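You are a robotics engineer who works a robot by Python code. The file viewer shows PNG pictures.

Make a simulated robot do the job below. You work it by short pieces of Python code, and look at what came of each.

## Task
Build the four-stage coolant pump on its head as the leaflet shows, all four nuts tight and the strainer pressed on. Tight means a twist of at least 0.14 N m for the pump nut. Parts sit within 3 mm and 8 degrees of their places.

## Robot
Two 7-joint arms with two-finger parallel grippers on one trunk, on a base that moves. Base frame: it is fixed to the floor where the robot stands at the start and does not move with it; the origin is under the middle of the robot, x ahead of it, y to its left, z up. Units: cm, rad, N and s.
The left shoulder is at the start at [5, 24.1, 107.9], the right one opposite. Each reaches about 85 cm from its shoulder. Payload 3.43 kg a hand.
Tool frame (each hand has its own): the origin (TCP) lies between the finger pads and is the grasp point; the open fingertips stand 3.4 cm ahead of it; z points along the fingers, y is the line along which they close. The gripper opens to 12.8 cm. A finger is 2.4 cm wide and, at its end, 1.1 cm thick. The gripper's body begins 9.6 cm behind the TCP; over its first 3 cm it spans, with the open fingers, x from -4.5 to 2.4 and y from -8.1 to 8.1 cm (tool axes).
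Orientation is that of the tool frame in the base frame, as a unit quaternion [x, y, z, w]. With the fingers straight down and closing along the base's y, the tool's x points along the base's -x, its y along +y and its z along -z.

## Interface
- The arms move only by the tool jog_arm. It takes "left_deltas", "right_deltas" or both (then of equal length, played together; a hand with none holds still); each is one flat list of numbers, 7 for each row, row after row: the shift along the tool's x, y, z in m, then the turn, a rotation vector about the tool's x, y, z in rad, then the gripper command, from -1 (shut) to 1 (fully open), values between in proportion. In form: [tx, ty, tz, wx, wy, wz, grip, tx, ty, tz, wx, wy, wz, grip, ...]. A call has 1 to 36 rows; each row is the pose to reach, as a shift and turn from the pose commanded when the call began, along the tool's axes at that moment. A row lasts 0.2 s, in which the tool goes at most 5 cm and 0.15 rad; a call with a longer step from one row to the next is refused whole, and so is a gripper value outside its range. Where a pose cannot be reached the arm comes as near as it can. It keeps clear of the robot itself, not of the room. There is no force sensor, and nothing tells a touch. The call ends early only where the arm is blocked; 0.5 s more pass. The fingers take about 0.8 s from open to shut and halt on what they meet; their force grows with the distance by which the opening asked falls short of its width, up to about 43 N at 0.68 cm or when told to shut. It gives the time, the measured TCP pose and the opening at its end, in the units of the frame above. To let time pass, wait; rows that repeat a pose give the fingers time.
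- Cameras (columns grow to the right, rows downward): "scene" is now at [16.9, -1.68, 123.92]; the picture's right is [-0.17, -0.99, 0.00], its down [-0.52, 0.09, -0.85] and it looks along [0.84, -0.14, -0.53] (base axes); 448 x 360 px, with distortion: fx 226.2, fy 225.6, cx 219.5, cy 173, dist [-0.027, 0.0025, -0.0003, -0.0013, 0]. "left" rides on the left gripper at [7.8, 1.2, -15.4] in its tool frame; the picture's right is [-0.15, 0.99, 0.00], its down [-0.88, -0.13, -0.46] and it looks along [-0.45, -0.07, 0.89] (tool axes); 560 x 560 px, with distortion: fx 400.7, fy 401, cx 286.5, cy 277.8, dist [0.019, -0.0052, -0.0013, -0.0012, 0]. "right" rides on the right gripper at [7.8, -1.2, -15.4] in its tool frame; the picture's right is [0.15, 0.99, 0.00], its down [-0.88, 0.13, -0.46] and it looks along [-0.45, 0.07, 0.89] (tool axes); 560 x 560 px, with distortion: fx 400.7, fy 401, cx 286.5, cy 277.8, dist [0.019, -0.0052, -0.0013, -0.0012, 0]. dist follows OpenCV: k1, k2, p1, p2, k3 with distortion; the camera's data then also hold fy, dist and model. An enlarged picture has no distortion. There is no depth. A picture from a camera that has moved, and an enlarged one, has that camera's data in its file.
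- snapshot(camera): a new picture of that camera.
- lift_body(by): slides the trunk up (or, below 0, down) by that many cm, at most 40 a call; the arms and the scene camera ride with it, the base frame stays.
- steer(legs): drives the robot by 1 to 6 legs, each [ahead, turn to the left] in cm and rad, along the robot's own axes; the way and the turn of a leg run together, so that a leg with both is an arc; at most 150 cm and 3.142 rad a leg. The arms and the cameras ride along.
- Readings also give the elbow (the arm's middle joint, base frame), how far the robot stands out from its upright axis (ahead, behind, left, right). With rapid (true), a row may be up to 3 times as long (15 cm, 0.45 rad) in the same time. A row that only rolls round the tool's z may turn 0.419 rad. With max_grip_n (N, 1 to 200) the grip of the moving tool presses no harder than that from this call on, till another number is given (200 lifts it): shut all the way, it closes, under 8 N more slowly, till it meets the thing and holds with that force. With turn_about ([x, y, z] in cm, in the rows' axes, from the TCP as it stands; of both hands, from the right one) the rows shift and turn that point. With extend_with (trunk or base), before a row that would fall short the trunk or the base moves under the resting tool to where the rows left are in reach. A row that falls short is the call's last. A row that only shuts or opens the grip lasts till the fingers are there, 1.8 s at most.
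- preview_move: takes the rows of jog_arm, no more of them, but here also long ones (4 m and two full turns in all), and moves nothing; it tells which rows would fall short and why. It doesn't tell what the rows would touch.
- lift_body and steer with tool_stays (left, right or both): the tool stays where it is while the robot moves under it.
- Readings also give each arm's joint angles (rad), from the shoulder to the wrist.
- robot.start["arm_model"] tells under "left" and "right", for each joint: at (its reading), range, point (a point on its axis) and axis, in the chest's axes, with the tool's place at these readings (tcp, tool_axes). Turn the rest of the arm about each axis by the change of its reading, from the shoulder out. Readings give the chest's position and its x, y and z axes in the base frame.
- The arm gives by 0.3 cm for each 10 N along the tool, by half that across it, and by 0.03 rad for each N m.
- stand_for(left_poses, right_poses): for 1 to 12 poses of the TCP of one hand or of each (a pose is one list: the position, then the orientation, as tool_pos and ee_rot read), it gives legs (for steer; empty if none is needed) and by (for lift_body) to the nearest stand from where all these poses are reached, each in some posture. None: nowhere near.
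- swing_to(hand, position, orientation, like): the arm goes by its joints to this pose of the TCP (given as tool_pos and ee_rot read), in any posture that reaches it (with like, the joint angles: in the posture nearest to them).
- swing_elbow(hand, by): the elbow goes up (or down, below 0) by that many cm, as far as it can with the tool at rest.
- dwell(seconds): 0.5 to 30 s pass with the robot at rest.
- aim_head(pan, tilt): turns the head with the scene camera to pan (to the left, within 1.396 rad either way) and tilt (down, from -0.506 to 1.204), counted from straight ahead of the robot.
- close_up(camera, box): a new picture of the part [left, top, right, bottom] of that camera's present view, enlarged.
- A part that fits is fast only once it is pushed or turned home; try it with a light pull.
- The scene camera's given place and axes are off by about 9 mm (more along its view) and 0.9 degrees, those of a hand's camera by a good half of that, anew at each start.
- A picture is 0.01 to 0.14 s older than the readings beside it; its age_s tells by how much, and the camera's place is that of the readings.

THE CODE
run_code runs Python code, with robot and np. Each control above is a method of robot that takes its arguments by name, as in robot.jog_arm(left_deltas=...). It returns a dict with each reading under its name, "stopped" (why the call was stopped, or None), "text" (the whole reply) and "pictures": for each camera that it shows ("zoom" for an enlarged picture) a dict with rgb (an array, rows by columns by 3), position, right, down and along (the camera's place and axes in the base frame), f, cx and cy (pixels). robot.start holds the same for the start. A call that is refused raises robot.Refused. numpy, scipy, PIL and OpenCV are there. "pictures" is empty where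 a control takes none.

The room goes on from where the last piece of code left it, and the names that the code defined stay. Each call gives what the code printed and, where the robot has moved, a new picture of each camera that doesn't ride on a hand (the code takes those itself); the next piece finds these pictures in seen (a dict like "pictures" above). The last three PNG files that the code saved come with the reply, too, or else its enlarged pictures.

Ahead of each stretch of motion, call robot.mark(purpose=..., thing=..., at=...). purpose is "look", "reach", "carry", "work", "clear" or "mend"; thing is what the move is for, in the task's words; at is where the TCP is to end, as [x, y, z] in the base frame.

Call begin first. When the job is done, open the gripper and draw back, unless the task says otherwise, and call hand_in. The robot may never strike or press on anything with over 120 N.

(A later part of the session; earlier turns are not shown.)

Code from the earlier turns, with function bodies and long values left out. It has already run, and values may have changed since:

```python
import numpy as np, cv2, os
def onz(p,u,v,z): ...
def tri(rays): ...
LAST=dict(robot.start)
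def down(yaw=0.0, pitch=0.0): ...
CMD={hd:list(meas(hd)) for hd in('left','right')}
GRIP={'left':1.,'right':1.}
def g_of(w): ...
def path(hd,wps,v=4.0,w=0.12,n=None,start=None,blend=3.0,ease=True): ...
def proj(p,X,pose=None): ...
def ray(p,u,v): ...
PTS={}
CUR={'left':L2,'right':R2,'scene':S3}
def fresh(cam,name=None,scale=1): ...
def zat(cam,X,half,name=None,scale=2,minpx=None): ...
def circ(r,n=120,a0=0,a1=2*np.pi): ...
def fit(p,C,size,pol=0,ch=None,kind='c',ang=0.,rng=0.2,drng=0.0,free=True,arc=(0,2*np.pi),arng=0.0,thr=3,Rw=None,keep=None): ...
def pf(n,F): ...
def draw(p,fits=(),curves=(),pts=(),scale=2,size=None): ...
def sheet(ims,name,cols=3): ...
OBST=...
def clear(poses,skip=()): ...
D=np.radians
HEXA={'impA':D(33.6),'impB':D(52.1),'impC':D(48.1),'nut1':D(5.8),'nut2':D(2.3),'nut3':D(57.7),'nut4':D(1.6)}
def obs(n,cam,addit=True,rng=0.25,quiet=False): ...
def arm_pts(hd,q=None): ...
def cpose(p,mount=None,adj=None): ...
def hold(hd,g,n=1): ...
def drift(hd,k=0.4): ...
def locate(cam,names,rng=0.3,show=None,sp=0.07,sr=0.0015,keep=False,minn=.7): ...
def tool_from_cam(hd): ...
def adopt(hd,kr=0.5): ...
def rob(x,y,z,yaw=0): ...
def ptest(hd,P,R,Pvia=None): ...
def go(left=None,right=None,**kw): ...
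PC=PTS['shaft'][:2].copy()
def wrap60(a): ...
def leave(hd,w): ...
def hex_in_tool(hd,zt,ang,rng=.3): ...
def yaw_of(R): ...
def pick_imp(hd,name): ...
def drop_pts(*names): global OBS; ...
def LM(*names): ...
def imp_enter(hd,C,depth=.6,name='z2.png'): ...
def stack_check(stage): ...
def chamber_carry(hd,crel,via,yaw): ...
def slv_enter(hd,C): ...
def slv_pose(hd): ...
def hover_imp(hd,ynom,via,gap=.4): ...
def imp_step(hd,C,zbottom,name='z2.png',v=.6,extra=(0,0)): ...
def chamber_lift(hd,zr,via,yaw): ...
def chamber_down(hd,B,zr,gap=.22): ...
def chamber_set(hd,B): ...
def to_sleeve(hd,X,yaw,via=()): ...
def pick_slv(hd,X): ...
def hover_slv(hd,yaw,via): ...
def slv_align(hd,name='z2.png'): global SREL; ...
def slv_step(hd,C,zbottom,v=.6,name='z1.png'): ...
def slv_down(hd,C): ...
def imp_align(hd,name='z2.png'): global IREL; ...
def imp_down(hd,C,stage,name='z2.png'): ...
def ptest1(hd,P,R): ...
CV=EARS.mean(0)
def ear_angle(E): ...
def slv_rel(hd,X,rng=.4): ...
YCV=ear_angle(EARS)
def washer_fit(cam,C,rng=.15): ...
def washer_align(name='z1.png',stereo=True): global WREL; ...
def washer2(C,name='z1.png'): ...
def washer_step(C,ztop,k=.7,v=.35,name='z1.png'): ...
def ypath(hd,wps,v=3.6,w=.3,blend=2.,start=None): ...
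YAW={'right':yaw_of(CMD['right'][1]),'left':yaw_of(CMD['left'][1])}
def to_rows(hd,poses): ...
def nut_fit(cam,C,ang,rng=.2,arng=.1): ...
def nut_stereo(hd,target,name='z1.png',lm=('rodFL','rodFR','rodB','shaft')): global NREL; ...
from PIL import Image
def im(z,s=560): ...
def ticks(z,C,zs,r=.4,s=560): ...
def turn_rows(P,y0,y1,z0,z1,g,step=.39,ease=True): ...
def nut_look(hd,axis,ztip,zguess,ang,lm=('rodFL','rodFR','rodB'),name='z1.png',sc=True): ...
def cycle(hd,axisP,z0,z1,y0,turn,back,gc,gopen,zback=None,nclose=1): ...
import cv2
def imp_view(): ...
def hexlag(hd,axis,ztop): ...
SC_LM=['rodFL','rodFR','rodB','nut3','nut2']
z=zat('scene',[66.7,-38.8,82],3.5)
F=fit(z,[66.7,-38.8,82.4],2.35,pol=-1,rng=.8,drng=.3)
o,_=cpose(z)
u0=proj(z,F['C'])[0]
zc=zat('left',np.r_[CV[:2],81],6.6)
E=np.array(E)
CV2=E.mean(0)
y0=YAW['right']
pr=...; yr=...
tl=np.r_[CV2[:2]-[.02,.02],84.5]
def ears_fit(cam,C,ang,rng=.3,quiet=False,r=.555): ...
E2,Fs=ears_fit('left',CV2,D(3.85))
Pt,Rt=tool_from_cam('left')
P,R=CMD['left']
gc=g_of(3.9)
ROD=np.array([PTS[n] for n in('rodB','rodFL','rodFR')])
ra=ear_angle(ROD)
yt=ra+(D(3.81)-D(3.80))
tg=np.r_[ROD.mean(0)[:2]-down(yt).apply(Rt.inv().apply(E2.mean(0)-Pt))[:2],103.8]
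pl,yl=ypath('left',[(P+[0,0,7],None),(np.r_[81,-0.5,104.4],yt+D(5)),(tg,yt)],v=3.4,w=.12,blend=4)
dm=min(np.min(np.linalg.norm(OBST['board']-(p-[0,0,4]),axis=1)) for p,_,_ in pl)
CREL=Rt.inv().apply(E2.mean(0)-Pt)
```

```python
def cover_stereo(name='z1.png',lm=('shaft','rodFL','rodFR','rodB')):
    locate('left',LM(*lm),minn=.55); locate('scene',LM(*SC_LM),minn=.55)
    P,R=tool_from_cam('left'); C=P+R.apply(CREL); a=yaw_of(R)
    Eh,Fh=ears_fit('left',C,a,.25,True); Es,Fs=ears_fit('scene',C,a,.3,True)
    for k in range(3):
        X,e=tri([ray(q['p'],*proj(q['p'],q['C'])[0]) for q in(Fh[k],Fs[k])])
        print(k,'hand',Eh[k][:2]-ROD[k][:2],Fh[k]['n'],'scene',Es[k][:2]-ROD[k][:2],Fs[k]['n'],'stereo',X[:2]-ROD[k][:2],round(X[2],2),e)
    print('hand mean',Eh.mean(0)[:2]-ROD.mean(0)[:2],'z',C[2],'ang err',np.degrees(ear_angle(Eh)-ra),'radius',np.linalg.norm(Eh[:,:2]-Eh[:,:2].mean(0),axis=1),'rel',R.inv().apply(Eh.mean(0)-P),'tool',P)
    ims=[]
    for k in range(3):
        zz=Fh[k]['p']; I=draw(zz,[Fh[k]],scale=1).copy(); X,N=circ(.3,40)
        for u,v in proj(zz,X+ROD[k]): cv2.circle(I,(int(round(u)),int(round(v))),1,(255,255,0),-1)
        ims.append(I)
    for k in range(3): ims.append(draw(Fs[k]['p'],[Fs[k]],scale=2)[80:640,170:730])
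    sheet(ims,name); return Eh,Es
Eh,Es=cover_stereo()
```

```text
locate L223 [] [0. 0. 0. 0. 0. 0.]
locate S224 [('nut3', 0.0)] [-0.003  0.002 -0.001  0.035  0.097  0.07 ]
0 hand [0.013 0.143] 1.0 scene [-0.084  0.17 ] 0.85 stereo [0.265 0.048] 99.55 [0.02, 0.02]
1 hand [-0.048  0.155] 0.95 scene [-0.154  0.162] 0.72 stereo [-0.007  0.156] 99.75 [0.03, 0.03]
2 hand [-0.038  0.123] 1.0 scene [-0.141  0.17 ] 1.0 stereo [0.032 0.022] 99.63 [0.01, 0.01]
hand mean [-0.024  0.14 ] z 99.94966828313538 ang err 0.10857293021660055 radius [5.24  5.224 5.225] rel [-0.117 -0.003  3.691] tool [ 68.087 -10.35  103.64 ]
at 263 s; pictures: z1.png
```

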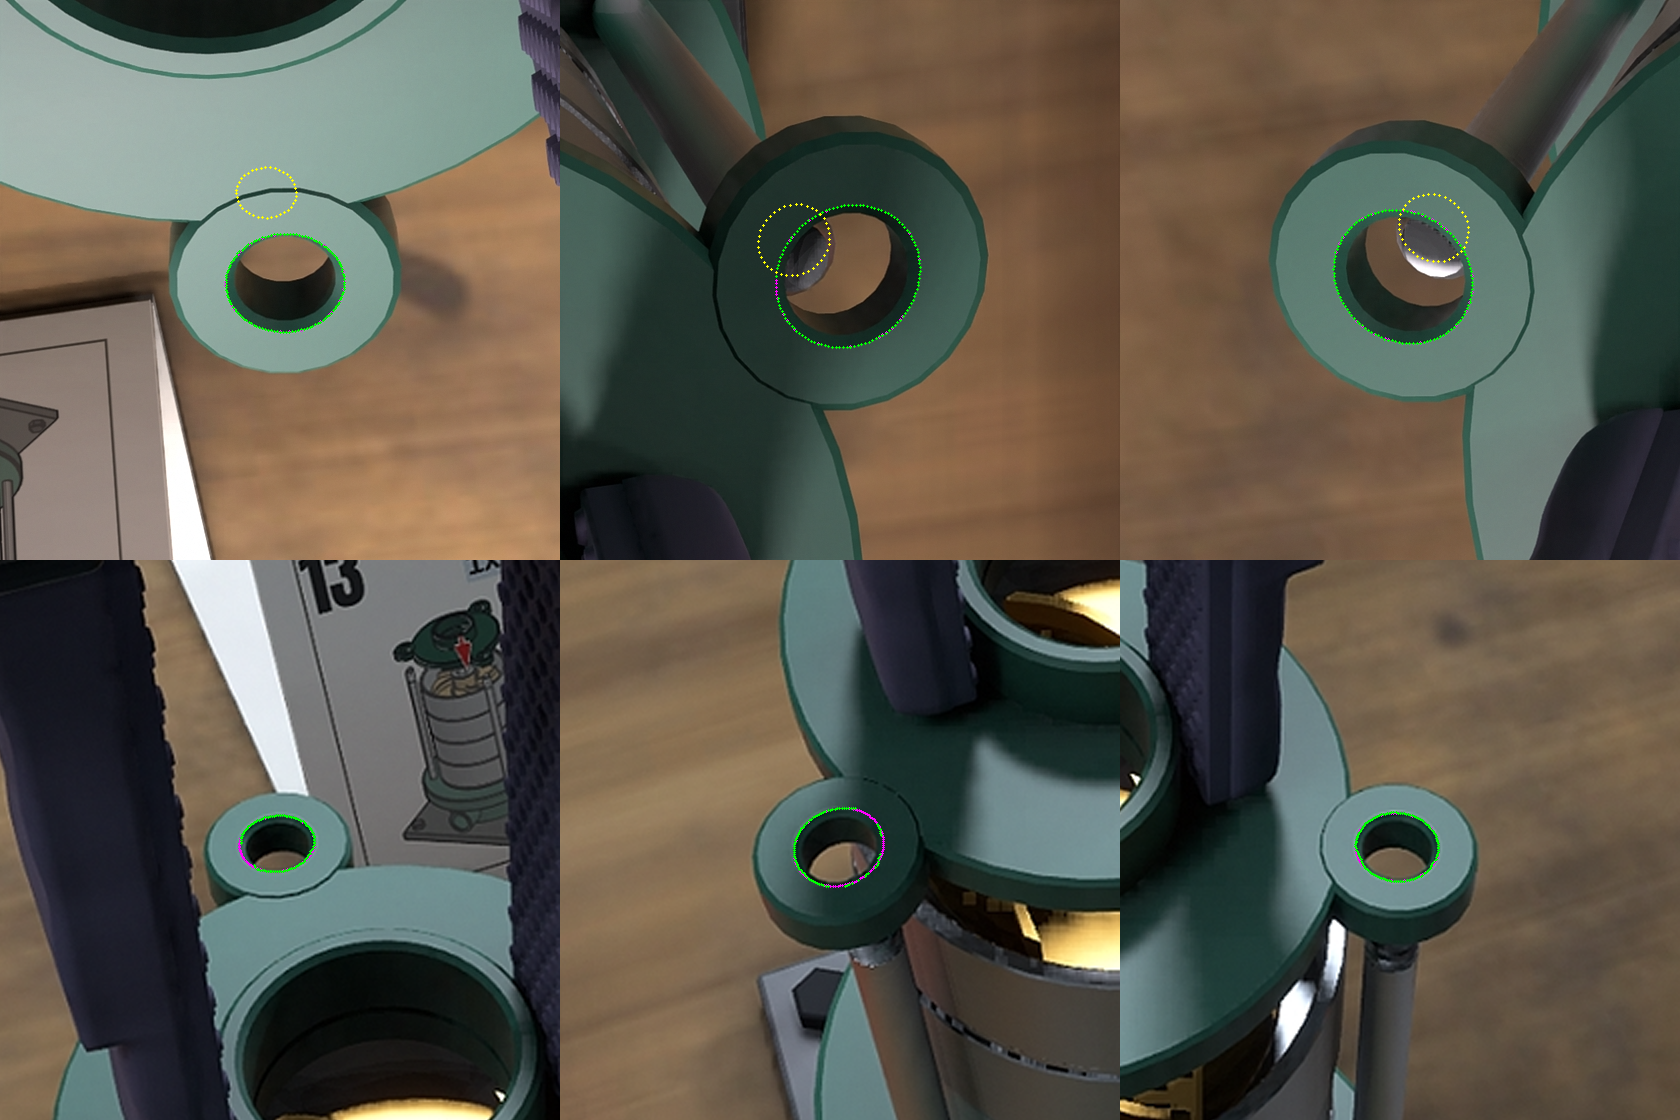

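```python
def tips_through(cam,Eh,hz=.7):
    out=[];ims=[]
    for k in range(3):
        zz=zat(cam,ROD[k],1.2); o,_=cpose(zz)
        def keep(X,k=k):
            W=X+ROD[k]; ok=np.ones(len(X),bool)
            for zl in (Eh[k][2]-.08,Eh[k][2]-hz):
                if zl<ROD[k][2]: continue
                Q=o+(W-o)*((zl-o[2])/(W[:,2]-o[2]))[:,None]; ok&=np.linalg.norm(Q[:,:2]-Eh[k][:2],axis=1)<.47
            return ok
        n=keep(circ(.3,120)[0]).sum()
        if n<20: out.append(None); continue
        F=fit(zz,ROD[k],.299,pol=-1,rng=.18,free=False,keep=keep,thr=1.5); print('tip',k,F['C'][:2]-ROD[k][:2],F['n'],n,round(F['rms'],2)); out.append(F); ims.append(draw(zz,[F],scale=1))
    if ims: sheet(ims,'z2.png')
    return out
T=tips_through('left',Eh)
for n in('boltFL','boltFR'):
    zz=zat('left',PTS[n],1.6); Fb=fit(zz,PTS[n],1.3,kind='h',pol=1,rng=.3,ang=HEXA.get(n,0),arng=.52,drng=.2); print(n,Fb['C'][:2]-PTS[n][:2],Fb['n'],Fb['size'])
```

```text
tip 1 [ 0.135 -0.044] 0.77 44 0.35
tip 2 [ 0.129 -0.047] 0.75 48 0.19
boltFL [ 0.121 -0.101] 0.6 1.1706626940222649
boltFR [ 0.131 -0.005] 0.67 1.1832362830616403
at 263 s; pictures: z2.png
```

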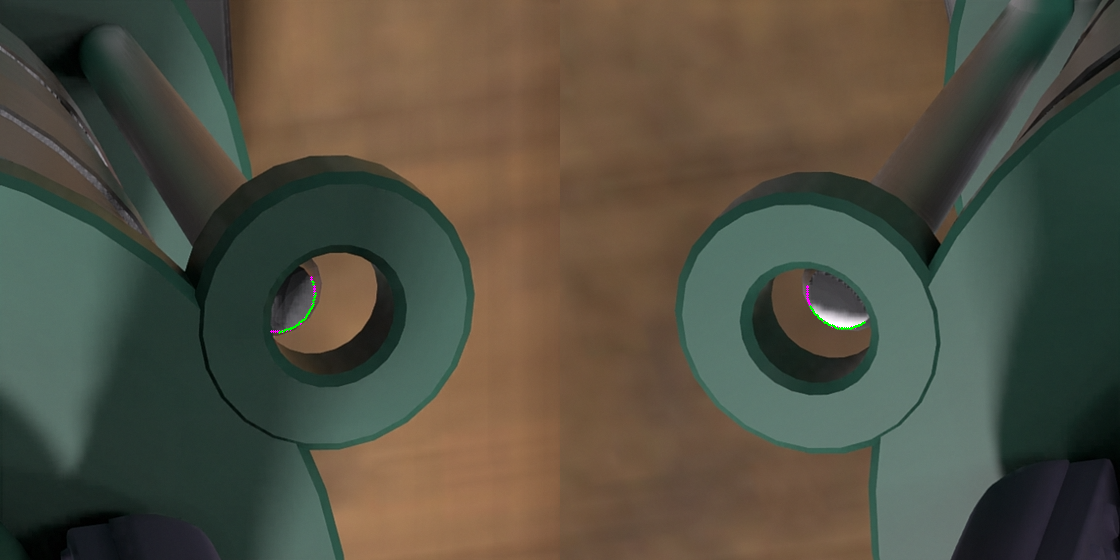

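```python
CREL=np.array([-.117,-.003,3.69])
P,R=CMD['left']; tg=P+[.11,-.135,-.6]
go(left=[(P*.4+tg*.6,R,GRIP['left']),(tg,R,GRIP['left'])])
fresh('left'); fresh('scene')
Eh,Es=cover_stereo(); T=tips_through('left',Eh)
print([ (Eh[k][:2]-T[k]['C'][:2]) for k in range(3) if T[k]])
```

```text
left t 263.4 pos [ 68.14 -10.59 103.13] err [-0.105 -0.026 -0.07 ] rot err [ 0.004 -0.002  0.005] open 4.4 q [1.958, 0.23, -1.703, 1.717, -1.204, 1.485, -1.461]
locate L225 [('shaft', 0.1)] [-0.006  0.035 -0.007  0.328  0.078  0.108]
locate S226 [('nut3', 0.0)] [-0.006  0.    -0.004 -0.043  0.211  0.07 ]
0 hand [0.052 0.009] 1.0 scene [ 0.09  -0.023] 0.84 stereo [-0.112  0.059] 99.64 [0.0, 0.0]
1 hand [-0.006  0.011] 0.98 scene [ 0.016 -0.033] 0.66 stereo [-0.051 -0.01 ] 99.51 [0.01, 0.01]
2 hand [ 0.015 -0.031] 1.0 scene [ 0.045 -0.042] 0.98 stereo [-0.005 -0.   ] 99.48 [0.0, 0.0]
hand mean [ 0.02  -0.004] z 99.39102278826486 ang err 0.194465752680042 radius [5.233 5.224 5.225] rel [-0.116 -0.003  3.69 ] tool [ 68.143 -10.492 103.081]
tip 1 [ 0.219 -0.099] 0.27 70 0.51
tip 2 [ 0.009 -0.014] 0.35 55 0.4
[array([-0.225,  0.11 ]), array([ 0.006, -0.017])]
at 263 s; pictures: scene, z1.png, z2.png
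```

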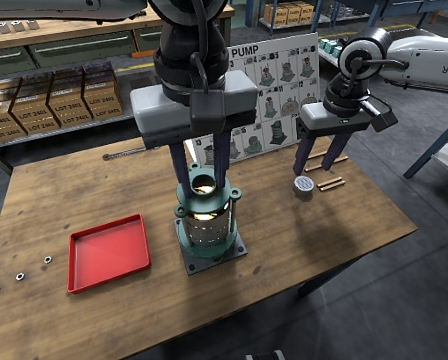

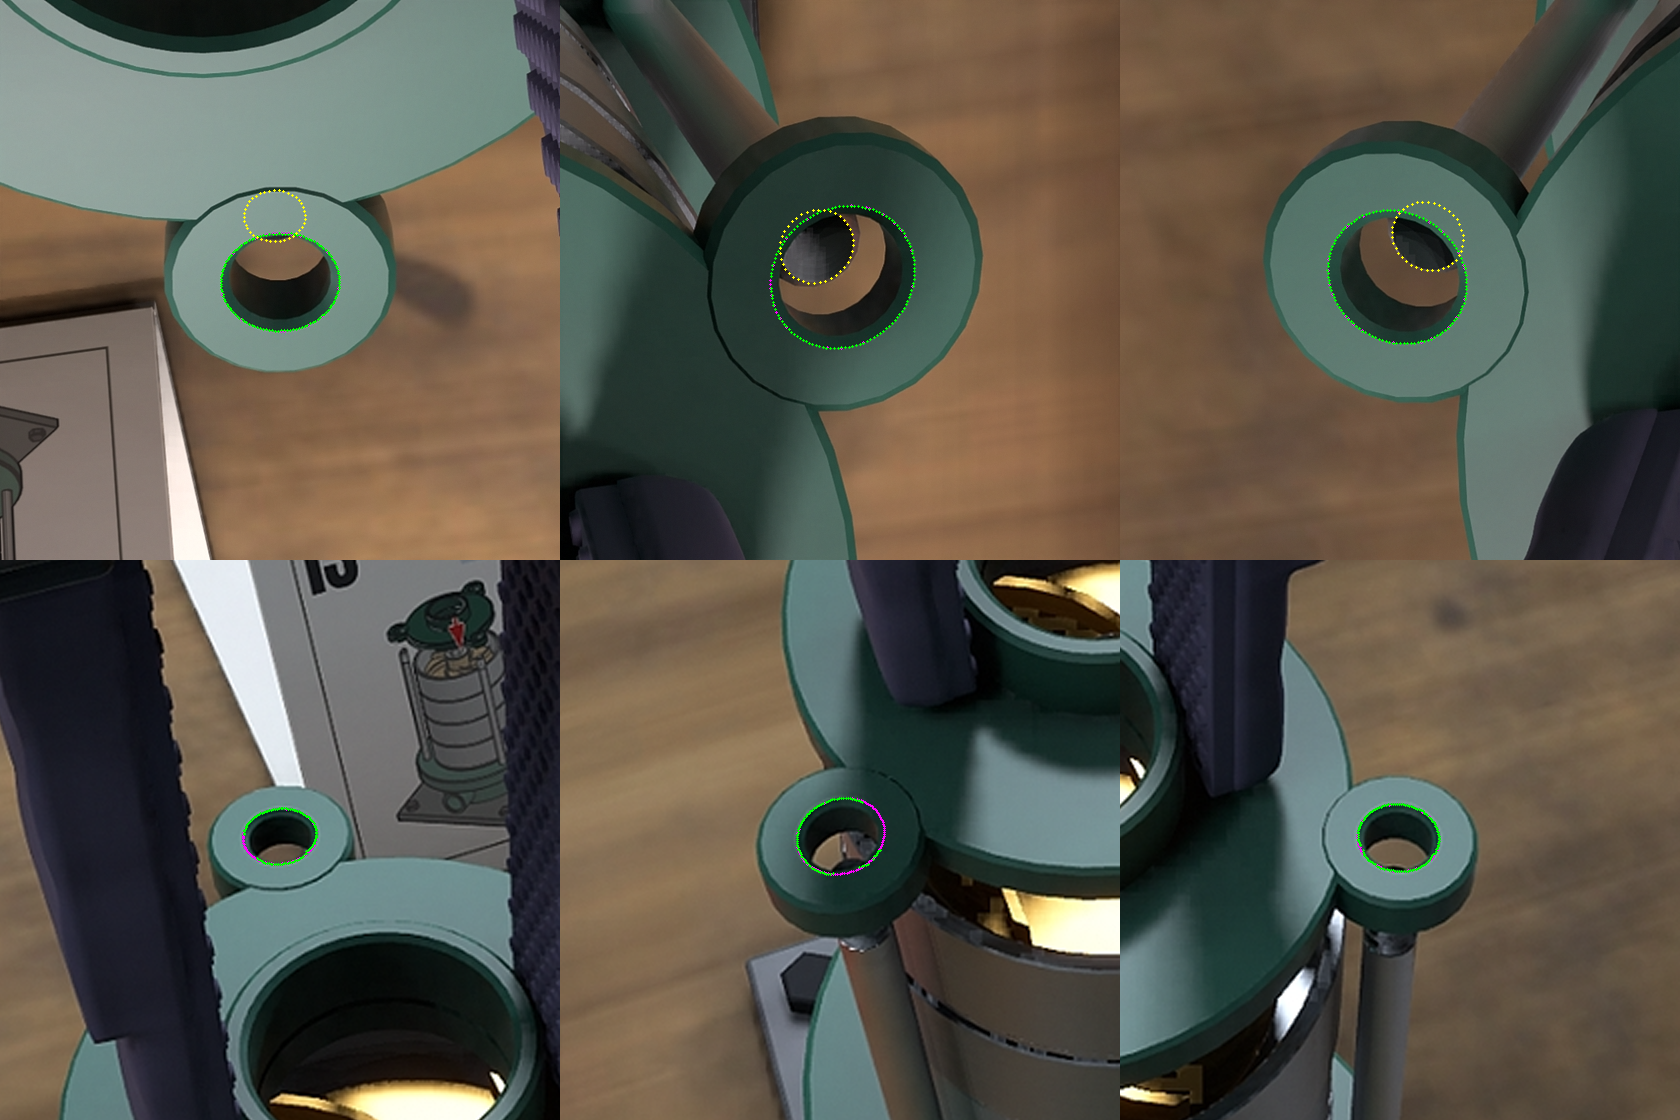

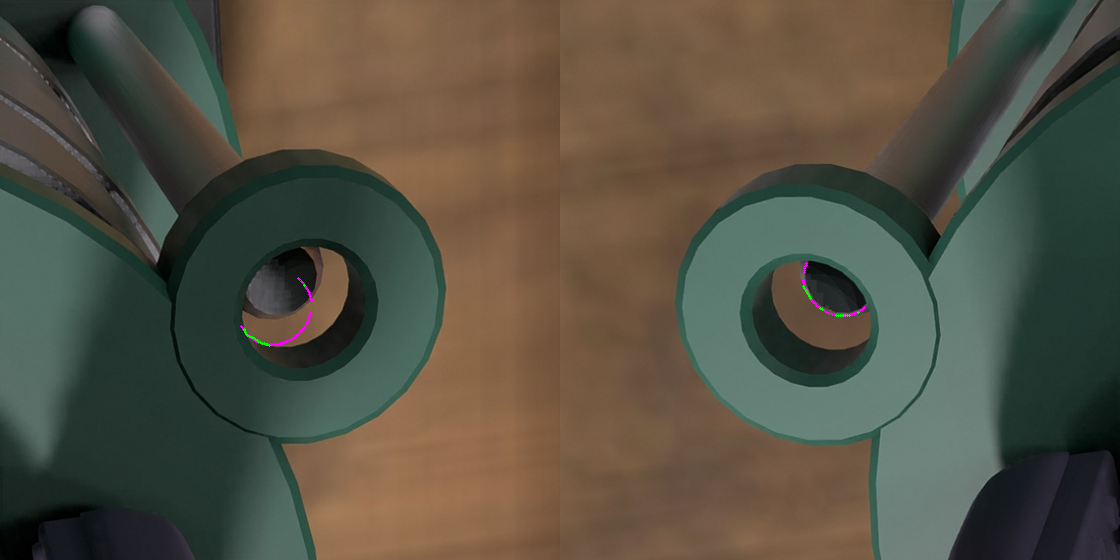

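```python
P,R=CMD['left']; tg=P+[0,0,-2.3]
robot.mark(purpose='carry',thing='cover',at=[float(x) for x in tg])
go(left=[(P+[0,0,-d],R,GRIP['left']) for d in(.3,.7,1.2,1.7,2.1,2.3)],minclear=-9)
fresh('left'); fresh('scene')
Eh,Es=cover_stereo()
```

```text
left t 264.9 pos [ 68.23 -10.43 100.83] err [-0.015  0.134 -0.07 ] rot err [ 0.002 -0.004  0.005] open 4.4 q [1.939, 0.23, -1.742, 1.737, -1.229, 1.438, -1.454]
locate L227 [('shaft', 0.5), ('rodFL', 0.3), ('rodFR', 0.5), ('rodB', 0.4)] [-0.042  0.02   0.103  0.097 -0.484 -0.849]
locate S228 [('rodFR', 0.1), ('rodB', 0.1), ('nut3', 0.1)] [-0.005  0.014 -0.016  0.147  0.083 -0.186]
0 hand [0.079 0.067] 0.75 scene [0.094 0.035] 0.59 stereo [-0.084  0.112] 97.43 [0.0, 0.0]
1 hand [0.028 0.067] 0.68 scene [0.039 0.036] 0.6 stereo [-0.005  0.052] 97.28 [0.01, 0.01]
2 hand [0.048 0.025] 0.73 scene [0.052 0.014] 0.78 stereo [0.044 0.025] 97.21 [0.0, 0.0]
hand mean [0.052 0.053] z 97.19580563653776 ang err 0.19396344173229907 radius [5.228 5.223 5.225] rel [-0.114 -0.003  3.69 ] tool [ 68.175 -10.438 100.886]
at 265 s; pictures: scene, z1.png
```

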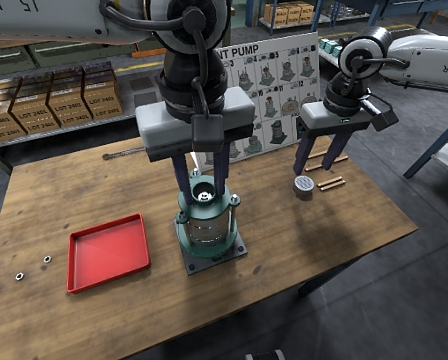

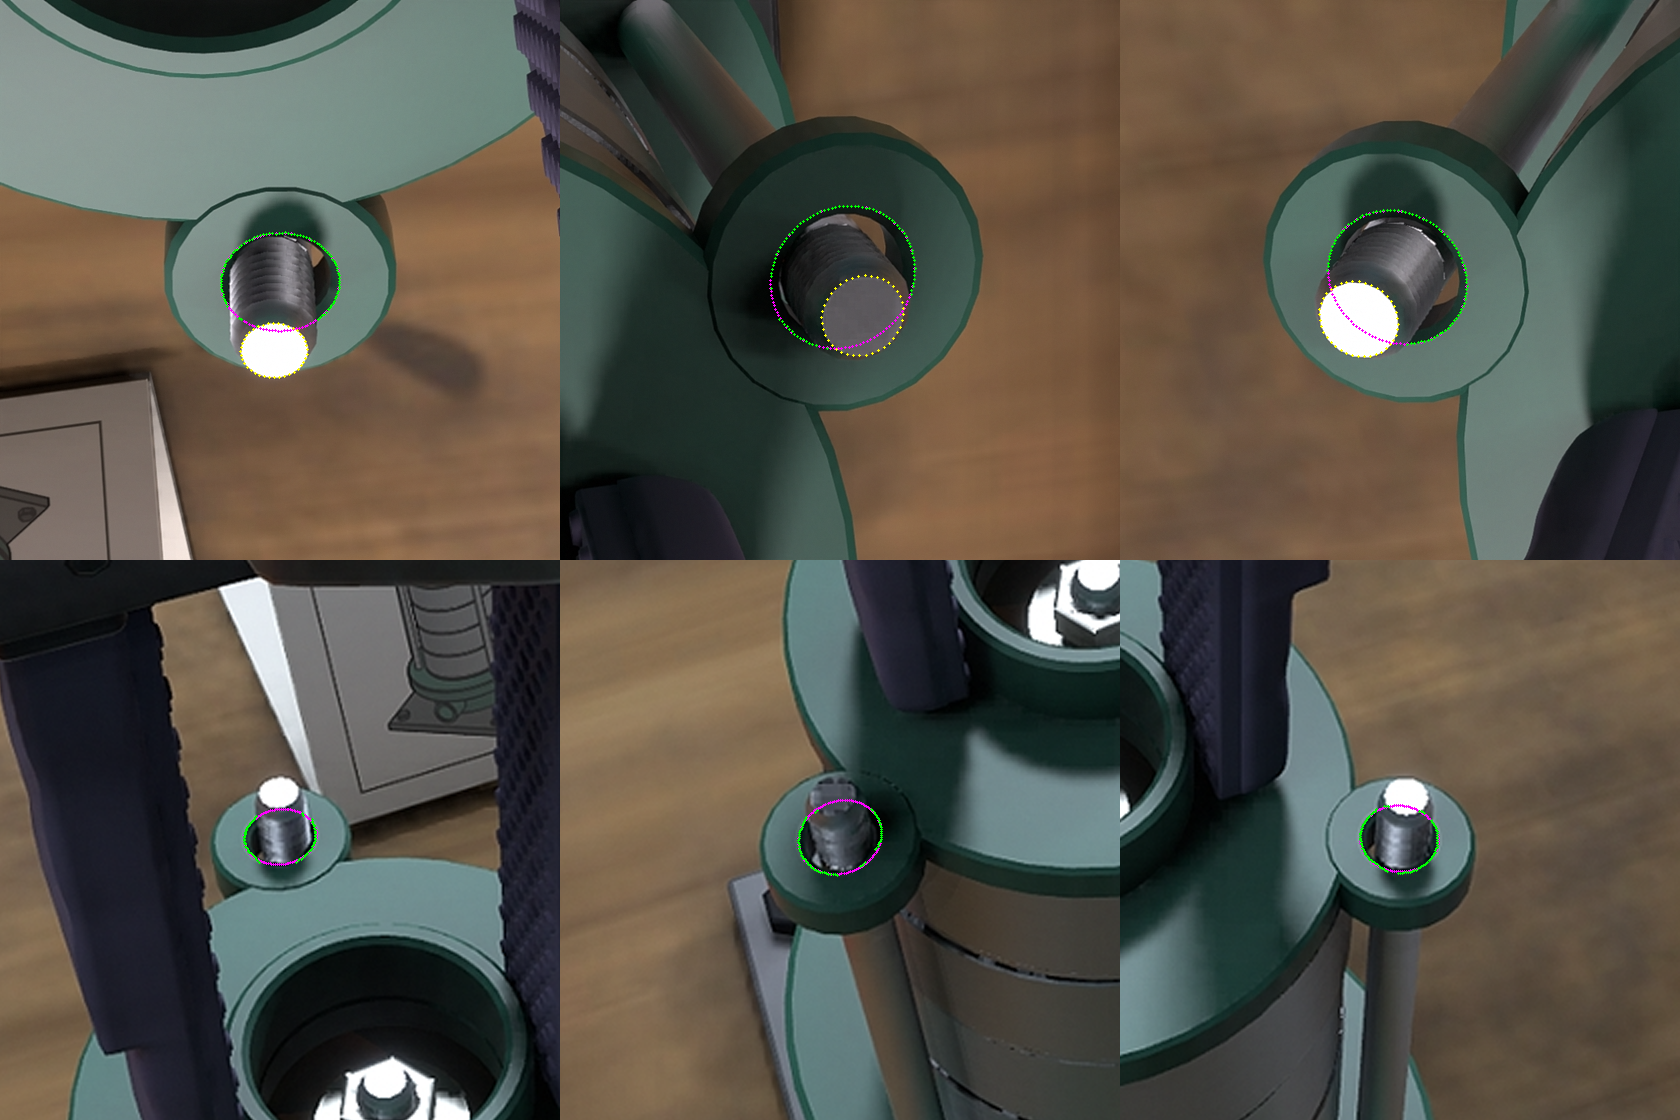

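```python
P,R=CMD['left']
robot.mark(purpose='clear',thing='cover',at=[float(P[0]),float(P[1]),104.])
p1=P+[-.02,-.02,-.18]
pre=[(p1,R,GRIP['left']),(p1,R,GRIP['left']),(p1,R,g_of(5.6))]
yn=HEXA['nut3']-np.pi/2+D(60); print(np.degrees(yn))
hv=np.r_[PTS['nut3'][:2],86.6]
pl,yl=ypath('left',[(p1+[0,0,3.2],None,g_of(5.6)),(np.r_[75,5,102.5],YAW['left']+D(18),g_of(4)),(hv+[0,0,3],yn,g_of(2.8)),(hv,yn,g_of(2.6))],v=3.6,w=.12,start=(p1,R,g_of(5.6)))
print(len(pl),clear(pl))
go(left=pre,minclear=-9)
robot.mark(purpose='reach',thing='tie rod nut',at=[float(x) for x in hv])
go(left=pl,minclear=-9); YAW['left']=yl
print(LAST['left_elbow'], arm_pts('left'))
fresh('left','a.png'); fresh('scene'); print(drift('left'))
def nut_on_table(n,name='z1.png'):
    Pt,Rt=tool_from_cam('left'); F=obs(n,'left',addit=False); z=F['p']; Fh=fit(z,F['C'],.46,pol=1,rng=.06,drng=.04,thr=1.5); pf('bore',Fh)
    print('nut - tool',F['C']-Pt,'ang',np.degrees(wrap60(F['ang']-yaw_of(Rt)-np.pi/2)),'tool-cmd',Pt-CMD['left'][0]); sheet([draw(z,[F,Fh],scale=1)],name,1); return F,Pt,Rt
F,Pt,Rt=nut_on_table('nut3')
locate('scene',LM('rodFL','rodFR','rodB','shaft','nut2'))
Es,Fs=ears_fit('scene',np.r_[PC,97.2],ra); print(Es[:,:2]-ROD[:,:2])
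zc=zat('scene',np.r_[PC,96],6,name='z2.png',scale=2)
```

```text
27.699999999999996
15 {'board': (20.09, 'body', 3), 'rods': (1.57, 'fing+', 0), 'hood': (16.71, 'body', 14), 'stack': (2.6, 'fing-', 0)}
left t 265.9 pos [ 68.02 -10.34 100.71] err [-0.205  0.244 -0.01 ] rot err [-0.    -0.002  0.005] open 5.54 q [1.936, 0.23, -1.745, 1.742, -1.234, 1.433, -1.45]
left t 269.4 pos [81.98 22.14 86.54] err [-0.173  0.098 -0.06 ] rot err [0.001 0.002 0.004] open 2.56 q [1.763, 1.29, -2.044, 2.037, -1.655, 1.29, -1.47]
[69.31, 48.27, 118.6] [[ 44.807  19.965 117.611]
 [ 47.551  25.791 117.611]
 [ 53.646  32.796 118.099]
 [ 69.336  47.9   118.684]
 [ 74.632  40.143 115.865]
 [ 81.986  21.969 110.201]
 [ 81.985  21.973 104.701]]
(array([-0.151,  0.063, -0.068]), array([0.   , 0.001, 0.003]))
nut3      L229 [82.072 22.01  80.66 ] size 1.266 ang 58.1 n 0.83 rms 0.14
bore      L229 [82.079 22.025 80.66 ] size 0.437 ang 0.0 n 0.75 rms 0.32
nut - tool [ 0.074 -0.101 -5.873] ang 0.2199410310098431 tool-cmd [-0.095  0.045 -0.039]
locate S230 [('rodFL', 0.1), ('rodFR', 0.2), ('rodB', 0.2)] [-0.016  0.011 -0.003  0.157  0.34   0.178]
ear0      S230 [ 73.352 -11.514  97.2  ] size 0.558 ang 0.0 n 0.65 rms 0.37
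ear1      S230 [66.603 -5.496 97.2  ] size 0.556 ang 0.0 n 0.72 rms 0.38
ear2      S230 [ 64.766 -14.342  97.2  ] size 0.558 ang 0.0 n 0.77 rms 0.39
[[ 0.026  0.066]
 [-0.023  0.055]
 [ 0.012  0.021]]
at 269 s; pictures: scene, a.png, z1.png, z2.png
```

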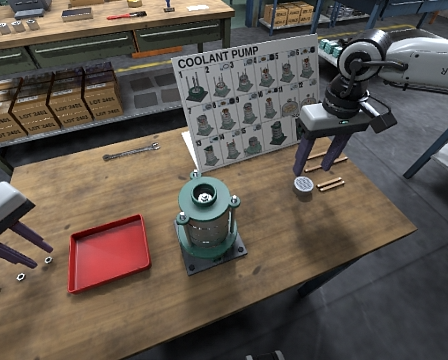

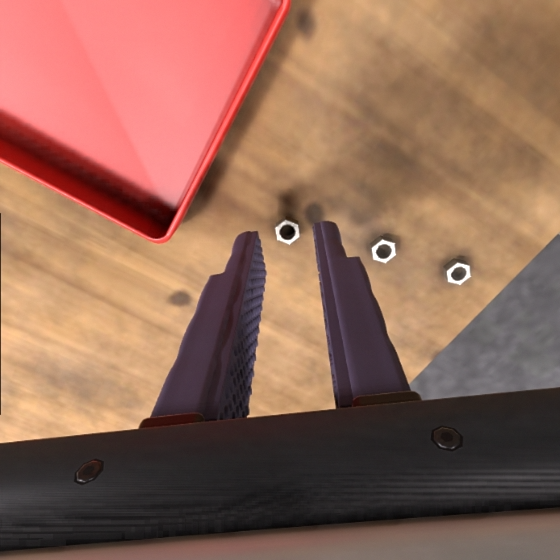

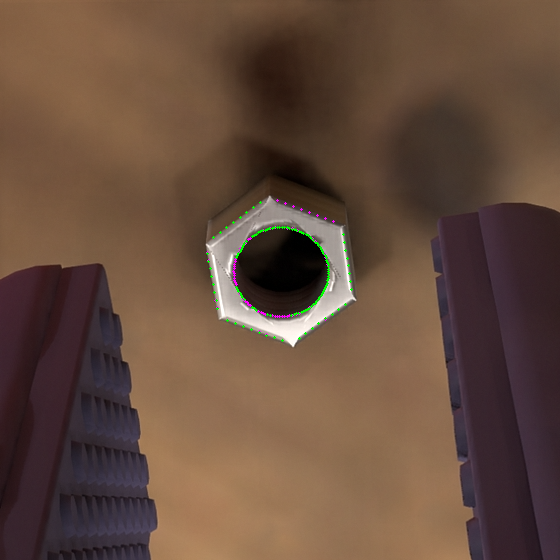

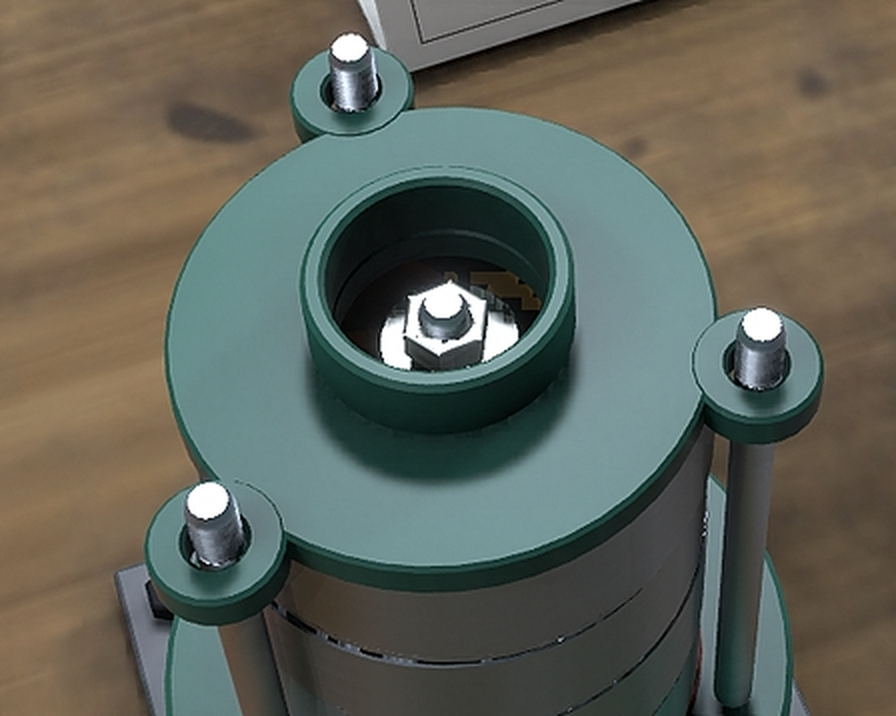

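```python
locate('left',['nut1','nut2','nut3']); Pt,Rt=tool_from_cam('left'); F=obs('nut3','left',addit=False); print(Pt,F['C']-Pt, CMD['left'][0])
adopt('left'); P,R=CMD['left']
tg=np.r_[P[:2]+.8*(F['C']-Pt)[:2],83.55]
robot.mark(purpose='reach',thing='tie rod nut',at=[float(x) for x in tg])
go(left=path('left',[(tg,down(YAW['left']),g_of(2.1))],v=1.0),minclear=-9)
fresh('left'); locate('left',['nut1','nut2','nut3']); F,Pt,Rt=nut_on_table('nut3'); print(Pt, Rt.inv().apply(F['C']-Pt))
```

```text
locate L229 [('nut2', 0.4), ('nut3', 0.5)] [ 0.079  0.029 -0.032  0.059 -0.541  0.026]
nut3      L229 [82.153 22.038 80.66 ] size 1.264 ang 58.0 n 0.83 rms 0.14
[82.085 22.142 86.506] [ 0.068 -0.104 -5.846] [82.093 22.067 86.573]
left t 271.0 pos [82.08 22.08 83.56] err [-0.059  0.021  0.01 ] rot err [0.003 0.003 0.004] open 2.18 q [1.693, 1.26, -2.063, 2.002, -1.698, 1.215, -1.459]
locate L231 [('nut3', 0.1)] [-0.001  0.047  0.006  0.369 -0.012  0.148]
nut3      L231 [82.114 22.068 80.66 ] size 1.268 ang 58.1 n 0.75 rms 0.30
bore      L231 [82.159 22.061 80.66 ] size 0.438 ang 0.0 n 0.86 rms 0.33
nut - tool [-0.068  0.004 -2.96 ] ang 0.2086644397961698 tool-cmd [0.043 0.005 0.07 ]
[82.182 22.064 83.62 ] [0.057 0.03  2.96 ]
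at 271 s; pictures: scene, z1.png
```

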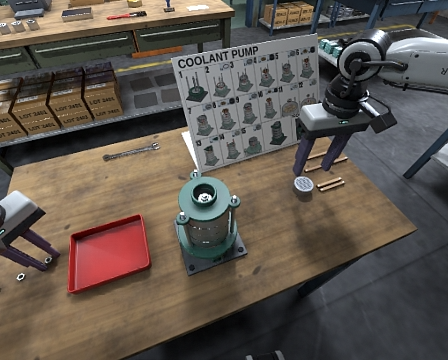

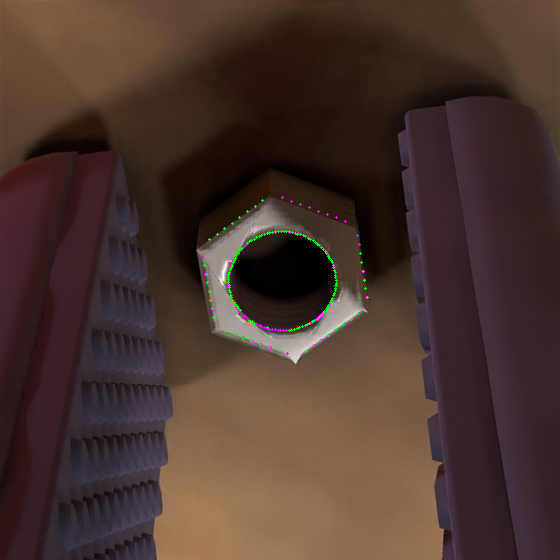

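```python
P,R=CMD['left']; gc=g_of(.95)
go(left=[(P+[0,0,-.05],R,gc)],minclear=-9)
fresh('left'); locate('left',['nut2','nut3'],minn=.6); Pt,Rt=tool_from_cam('left'); z=zat('left',PTS['nut3'],1.4); Fh=fit(z,PTS['nut3'],.44,pol=1,rng=.15,drng=.03,thr=1.5); pf('bore',Fh)
NL=Rt.inv().apply(Fh['C']-Pt); print(NL,LAST['left_opening'])
assert 1.15<LAST['left_opening']<1.35
def carry_nut(rod,yaw):
    P,R=CMD['left']; tg=np.r_[PTS[rod][:2]-down(yaw).apply(NL)[:2],PTS[rod][2]+.65+NL[2]+.7]
    u=(P-tg)[:2]; u/=np.linalg.norm(u)
    pl,yl=ypath('left',[(P+[0,0,6],None),(np.r_[tg[:2]+u*13,103.2],YAW['left']*.3+yaw*.7),(tg,yaw)],v=3.8,w=.12,blend=4)
    for p,_,_ in pl:
        if np.linalg.norm(p[:2]-PC)<10: assert p[2]>102.4,p
    print(len(pl),clear(pl)); robot.mark(purpose='carry',thing='tie rod nut',at=[float(x) for x in tg])
    go(left=pl); YAW['left']=yl
def rodnut_meas(rod,name='z1.png',minn=.7):
    fresh('left'); fresh('scene')
    locate('left',LM('rodFL','rodFR','rodB','shaft'),minn=minn); locate('scene',LM('rodFL','rodFR','rodB','shaft','nut2'))
    P,R=tool_from_cam('left'); C=P+R.apply(NL); ang=yaw_of(R)+np.pi/2
    F,Fh=nut_fit('left',C,ang,.1,0); print('hand: hex',F['C'][:2]-PTS[rod][:2],'bore',Fh['C'][:2]-PTS[rod][:2],'bottom above tip %.2f'%(C[2]-.65-PTS[rod][2]),'rel',R.inv().apply(Fh['C']-P),'tool-cmd',P-CMD['left'][0])
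    Fs,Fsh=nut_fit('scene',C,ang,.2,0); print('scene: hex',Fs['C'][:2]-PTS[rod][:2],'bore',Fsh['C'][:2]-PTS[rod][:2])
    I=draw(F['p'],[F,Fh],scale=1).copy()
    for u,v in proj(F['p'],circ(.3,40)[0]+PTS[rod]): cv2.circle(I,(int(round(u)),int(round(v))),1,(255,255,0),-1)
    sheet([I,draw(Fs['p'],[Fs,Fsh],scale=2)[100:660,170:730]],name); return F,Fh,C
carry_nut('rodFL',D(50))
F,Fh,C=rodnut_meas('rodFL'); Image.fromarray(CUR['left']['rgb']).save('a.png')
```

```text
left t 272.1 pos [82.08 22.08 83.55] err [-0.059  0.021  0.05 ] rot err [0.003 0.003 0.004] open 1.25 q [1.693, 1.26, -2.063, 2.002, -1.698, 1.215, -1.459]
locate L232 [('nut2', 0.8), ('nut3', 0.8)] [ 0.007  0.02   0.05  -0.081 -0.25   1.222]
bore      L232 [82.19  22.037 80.66 ] size 0.437 ang 0.0 n 0.91 rms 0.25
[-0.003 -0.009  2.995] 1.25
13 {'board': (21.78, 'body', 12), 'rods': (1.05, 'fing-', 11), 'hood': (16.68, 'body', 0), 'stack': (2.88, 'fing-', 12)}
left t 275.2 pos [ 66.57  -5.68 102.65] err [-0.048 -0.133 -0.026] rot err [ 0.003 -0.001  0.001] open 1.25 q [2.049, 0.354, -1.768, 1.93, -1.154, 1.405, -0.333]
locate L233 [('rodFR', 0.3), ('rodB', 0.4), ('shaft', 0.1)] [-0.004  0.02   0.091  0.145 -0.353  0.644]
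locate S234 [('rodFR', 0.1), ('rodB', 0.1)] [-0.012  0.009 -0.006  0.182  0.183 -0.012]
hex       L233 [66.585 -5.621 99.702] size 1.222 ang 20.3 n 0.73 rms 0.41
bore      L233 [66.576 -5.623 99.702] size 0.477 ang 0.0 n 0.48 rms 0.50
hand: hex [-0.041 -0.07 ] bore [-0.05  -0.072] bottom above tip 0.72 rel [0.008 0.    2.995] tool-cmd [-0.033 -0.077  0.022]
hex       S234 [66.692 -5.806 99.702] size 1.250 ang 19.9 n 0 rms 9.00
bore      S234 [66.673 -5.755 99.702] size 0.371 ang 0.0 n 0.12 rms 0.45
scene: hex [ 0.066 -0.255] bore [ 0.047 -0.204]
at 275 s; pictures: scene, z1.png, a.png
```

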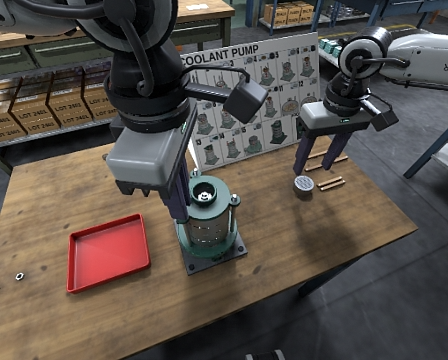

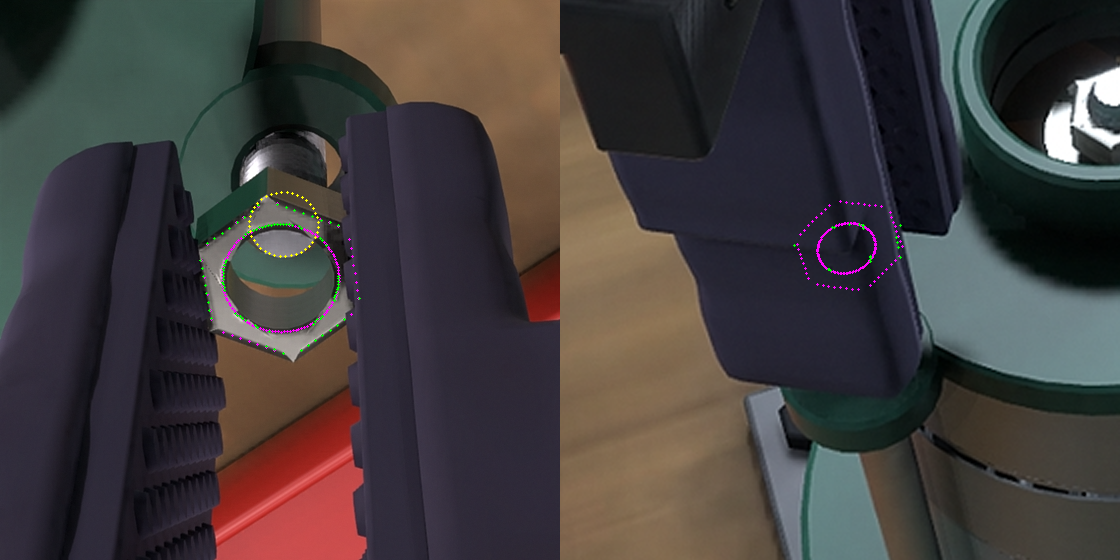

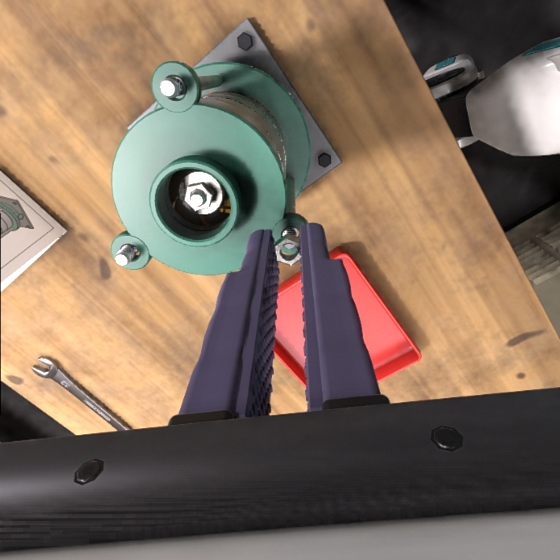

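```python
print([l for l in LAST['text'].split('\n') if 'allow' in l or 'elbow' in l])
P,R=CMD['left']; y0=YAW['left']; y1=D(210)
tg=P+[.03,.05,-.45]
n=8; ps=[(P+(tg-P)*k/n,down(y0+(y1-y0)*k/n),GRIP['left']) for k in range(1,n+1)]
print(clear(ps))
go(left=ps,minclear=-9,rapid=True); YAW['left']=y1
print([l for l in LAST['text'].split('\n') if 'allow' in l or 'elbow' in l])
F,Fh,C=rodnut_meas('rodFL'); Image.fromarray(CUR['left']['rgb']).save('a.png')
```

```text
['left_elbow: [75.29, 22.71, 130.38]', 'right_elbow: [37.98, -46.56, 120.22]', "left joints allow a turn about the tool's z of: [2.793, -4.189]"]
{'board': (19.43, 'upper', 6), 'rods': (0.67, 'fing+', 7), 'hood': (39.02, 'upper', 7), 'stack': (2.43, 'fing+', 7)}
left t 277.3 pos [ 66.55  -5.58 102.3 ] err [-0.098 -0.083  0.074] rot err [ 0.002 -0.001  0.   ] open 1.25 q [2.442, 0.185, -2.19, 1.941, -0.787, 1.035, 2.211]
['left_elbow: [68.33, 20.84, 140.22]', 'right_elbow: [37.98, -46.56, 120.22]', "left joints allow a turn about the tool's z of: [5.585, -1.396]"]
locate L235 [('rodFR', 0.2), ('rodB', 0.3), ('shaft', 0.6)] [-0.04  -0.031 -0.023 -0.123  0.411  0.327]
locate S236 [('rodFR', 0.5), ('shaft', 0.6)] [-0.01   0.    -0.025 -0.001  0.504  0.142]
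hex       L235 [66.521 -5.543 99.255] size 1.221 ang 0.4 n 0.52 rms 0.35
bore      L235 [66.513 -5.555 99.255] size 0.429 ang 0.0 n 0.31 rms 0.23
hand: hex [-0.105  0.008] bore [-0.113 -0.004] bottom above tip 0.27 rel [0.008 0.001 2.995] tool-cmd [-0.155 -0.073  0.024]
hex       S236 [66.7   -5.416 99.255] size 1.294 ang 55.7 n 0.29 rms 0.36
bore      S236 [66.671 -5.473 99.255] size 0.445 ang 0.0 n 0.28 rms 0.38
scene: hex [0.074 0.135] bore [0.045 0.078]
at 277 s; pictures: scene, z1.png, a.png
```

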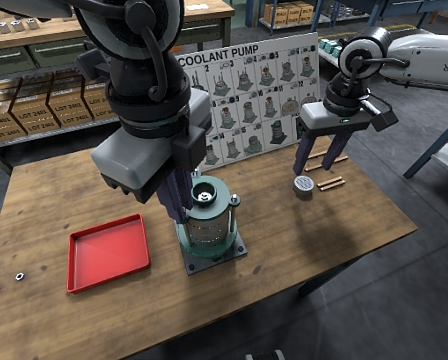

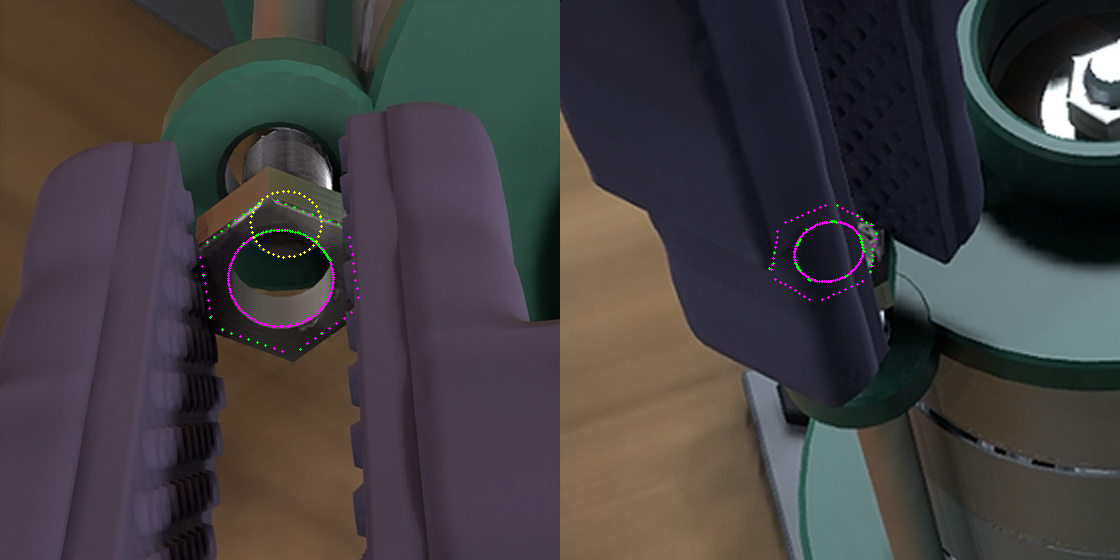

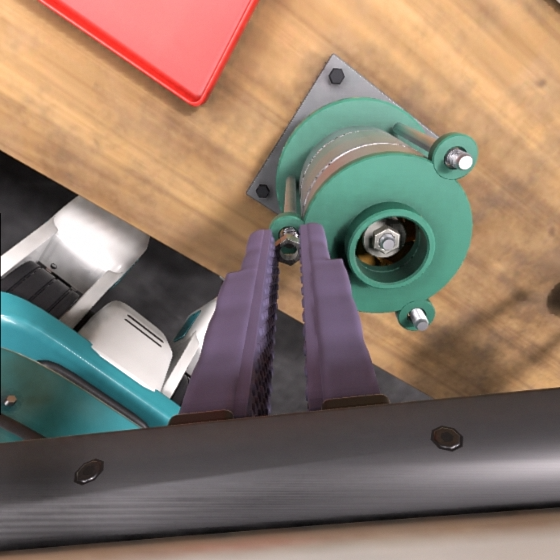

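```python
P,R=CMD['left']; d=np.array([.09,.0,0])
go(left=[(P+d+[0,0,-.08],R,GRIP['left']),(P+d+[0,0,-.25],R,GRIP['left']),(P+d+[0,0,-.55],R,GRIP['left'])],minclear=-9)
F,Fh,C=rodnut_meas('rodFL')
```

```text
left t 278.3 pos [ 66.69  -5.48 101.71] err [-0.048  0.017  0.034] rot err [ 0.002 -0.001 -0.002] open 1.25 q [2.435, 0.182, -2.197, 1.946, -0.796, 1.023, 2.211]
locate L237 [('rodFR', 0.2), ('rodB', 0.3), ('shaft', 0.6)] [-0.03  -0.039 -0.001 -0.223  0.377  0.496]
locate S238 [('rodFR', 0.0)] [-0.012  0.006 -0.008  0.133  0.233 -0.027]
hex       L237 [66.569 -5.505 98.705] size 1.222 ang 0.1 n 0.5 rms 0.30
bore      L237 [66.583 -5.516 98.705] size 0.407 ang 0.0 n 0.38 rms 0.41
hand: hex [-0.057  0.046] bore [-0.043  0.035] bottom above tip -0.28 rel [0.028 0.012 2.995] tool-cmd [-0.192 -0.032  0.024]
hex       S238 [66.373 -5.624 98.705] size 1.166 ang 52.7 n 0.31 rms 0.50
bore      S238 [66.371 -5.759 98.705] size 0.439 ang 0.0 n 0.31 rms 0.37
scene: hex [-0.253 -0.073] bore [-0.256 -0.208]
at 278 s; pictures: scene, z1.png
```

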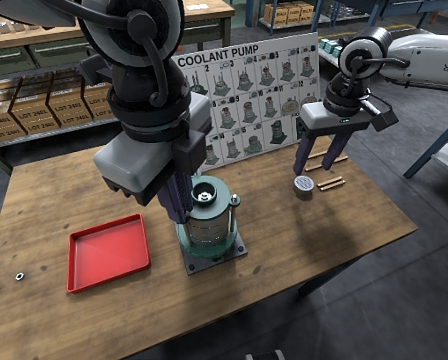

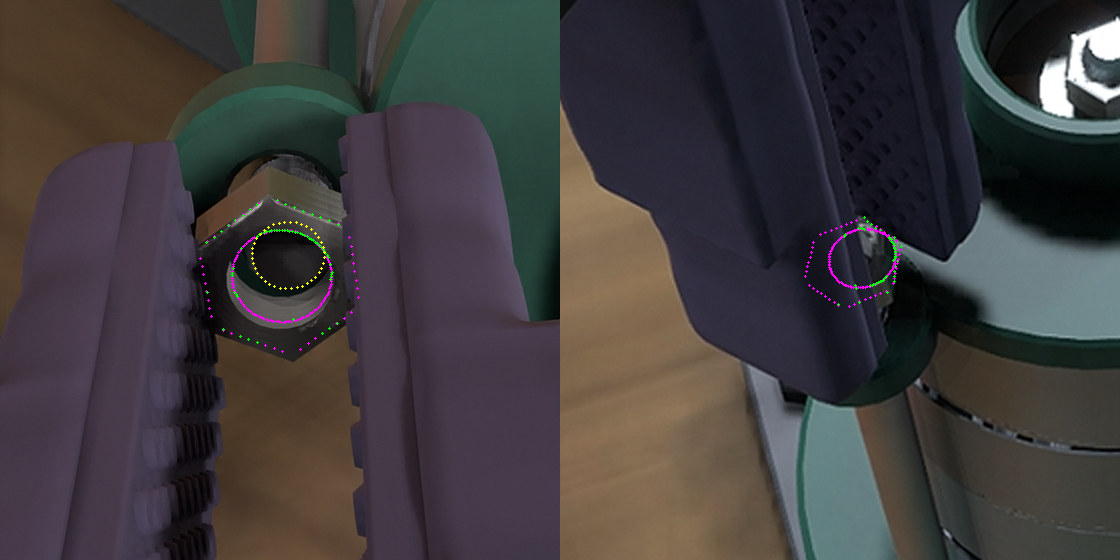

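```python
P,R=CMD['left']; y0=YAW['left']; gc=g_of(.95); go_=g_of(2.2)
robot.mark(purpose='work',thing='tie rod nut',at=[float(P[0]),float(P[1]),float(P[2]-.35)])
ps=[(P+[0,0,-.1],down(y0-.1),gc),(P+[0,0,-.16],down(y0-.35),gc)]+turn_rows(P,y0-.35,y0-D(300),P[2]-.18,P[2]-.35,gc,step=.38)
z1=P[2]-.35
ps+=[(np.r_[P[:2],z1],down(y0-D(300)),go_)]+turn_rows(P,y0-D(300),y0,z1,z1,go_,step=.41)
print(len(ps))
r=go(left=ps,minclear=-9)
fresh('left'); fresh('scene')
zt,an,Ft=nut_look('left',PTS['rodFL'][:2],98.33,98.33,y0+np.pi/2,lm=('rodFR','rodB','shaft'))
```

```text
29
left t 284.8 pos [ 66.67  -5.52 101.42] err [-0.068 -0.023  0.094] rot err [0.003 0.003 0.002] open 2.24 q [2.405, 0.197, -2.178, 1.944, -0.827, 1.037, 2.236]
locate L239 [('rodFR', 0.8), ('rodB', 0.1), ('shaft', 0.6)] [-0.062 -0.034 -0.046  0.196 -0.094 -0.793]
tip       L239 [66.645 -5.546 98.33 ] size 0.302 ang 0.0 n 0.52 rms 0.44
hex       L239 [66.65  -5.539 98.33 ] size 1.223 ang 0.0 n 0.73 rms 0.43
nut top z 98.314 (tip -0.016) side -0.005 hex ang 0.0 tool [ 66.628  -5.538 101.372] yaw -149.90854819551777
at 285 s; pictures: scene, z1.png
```

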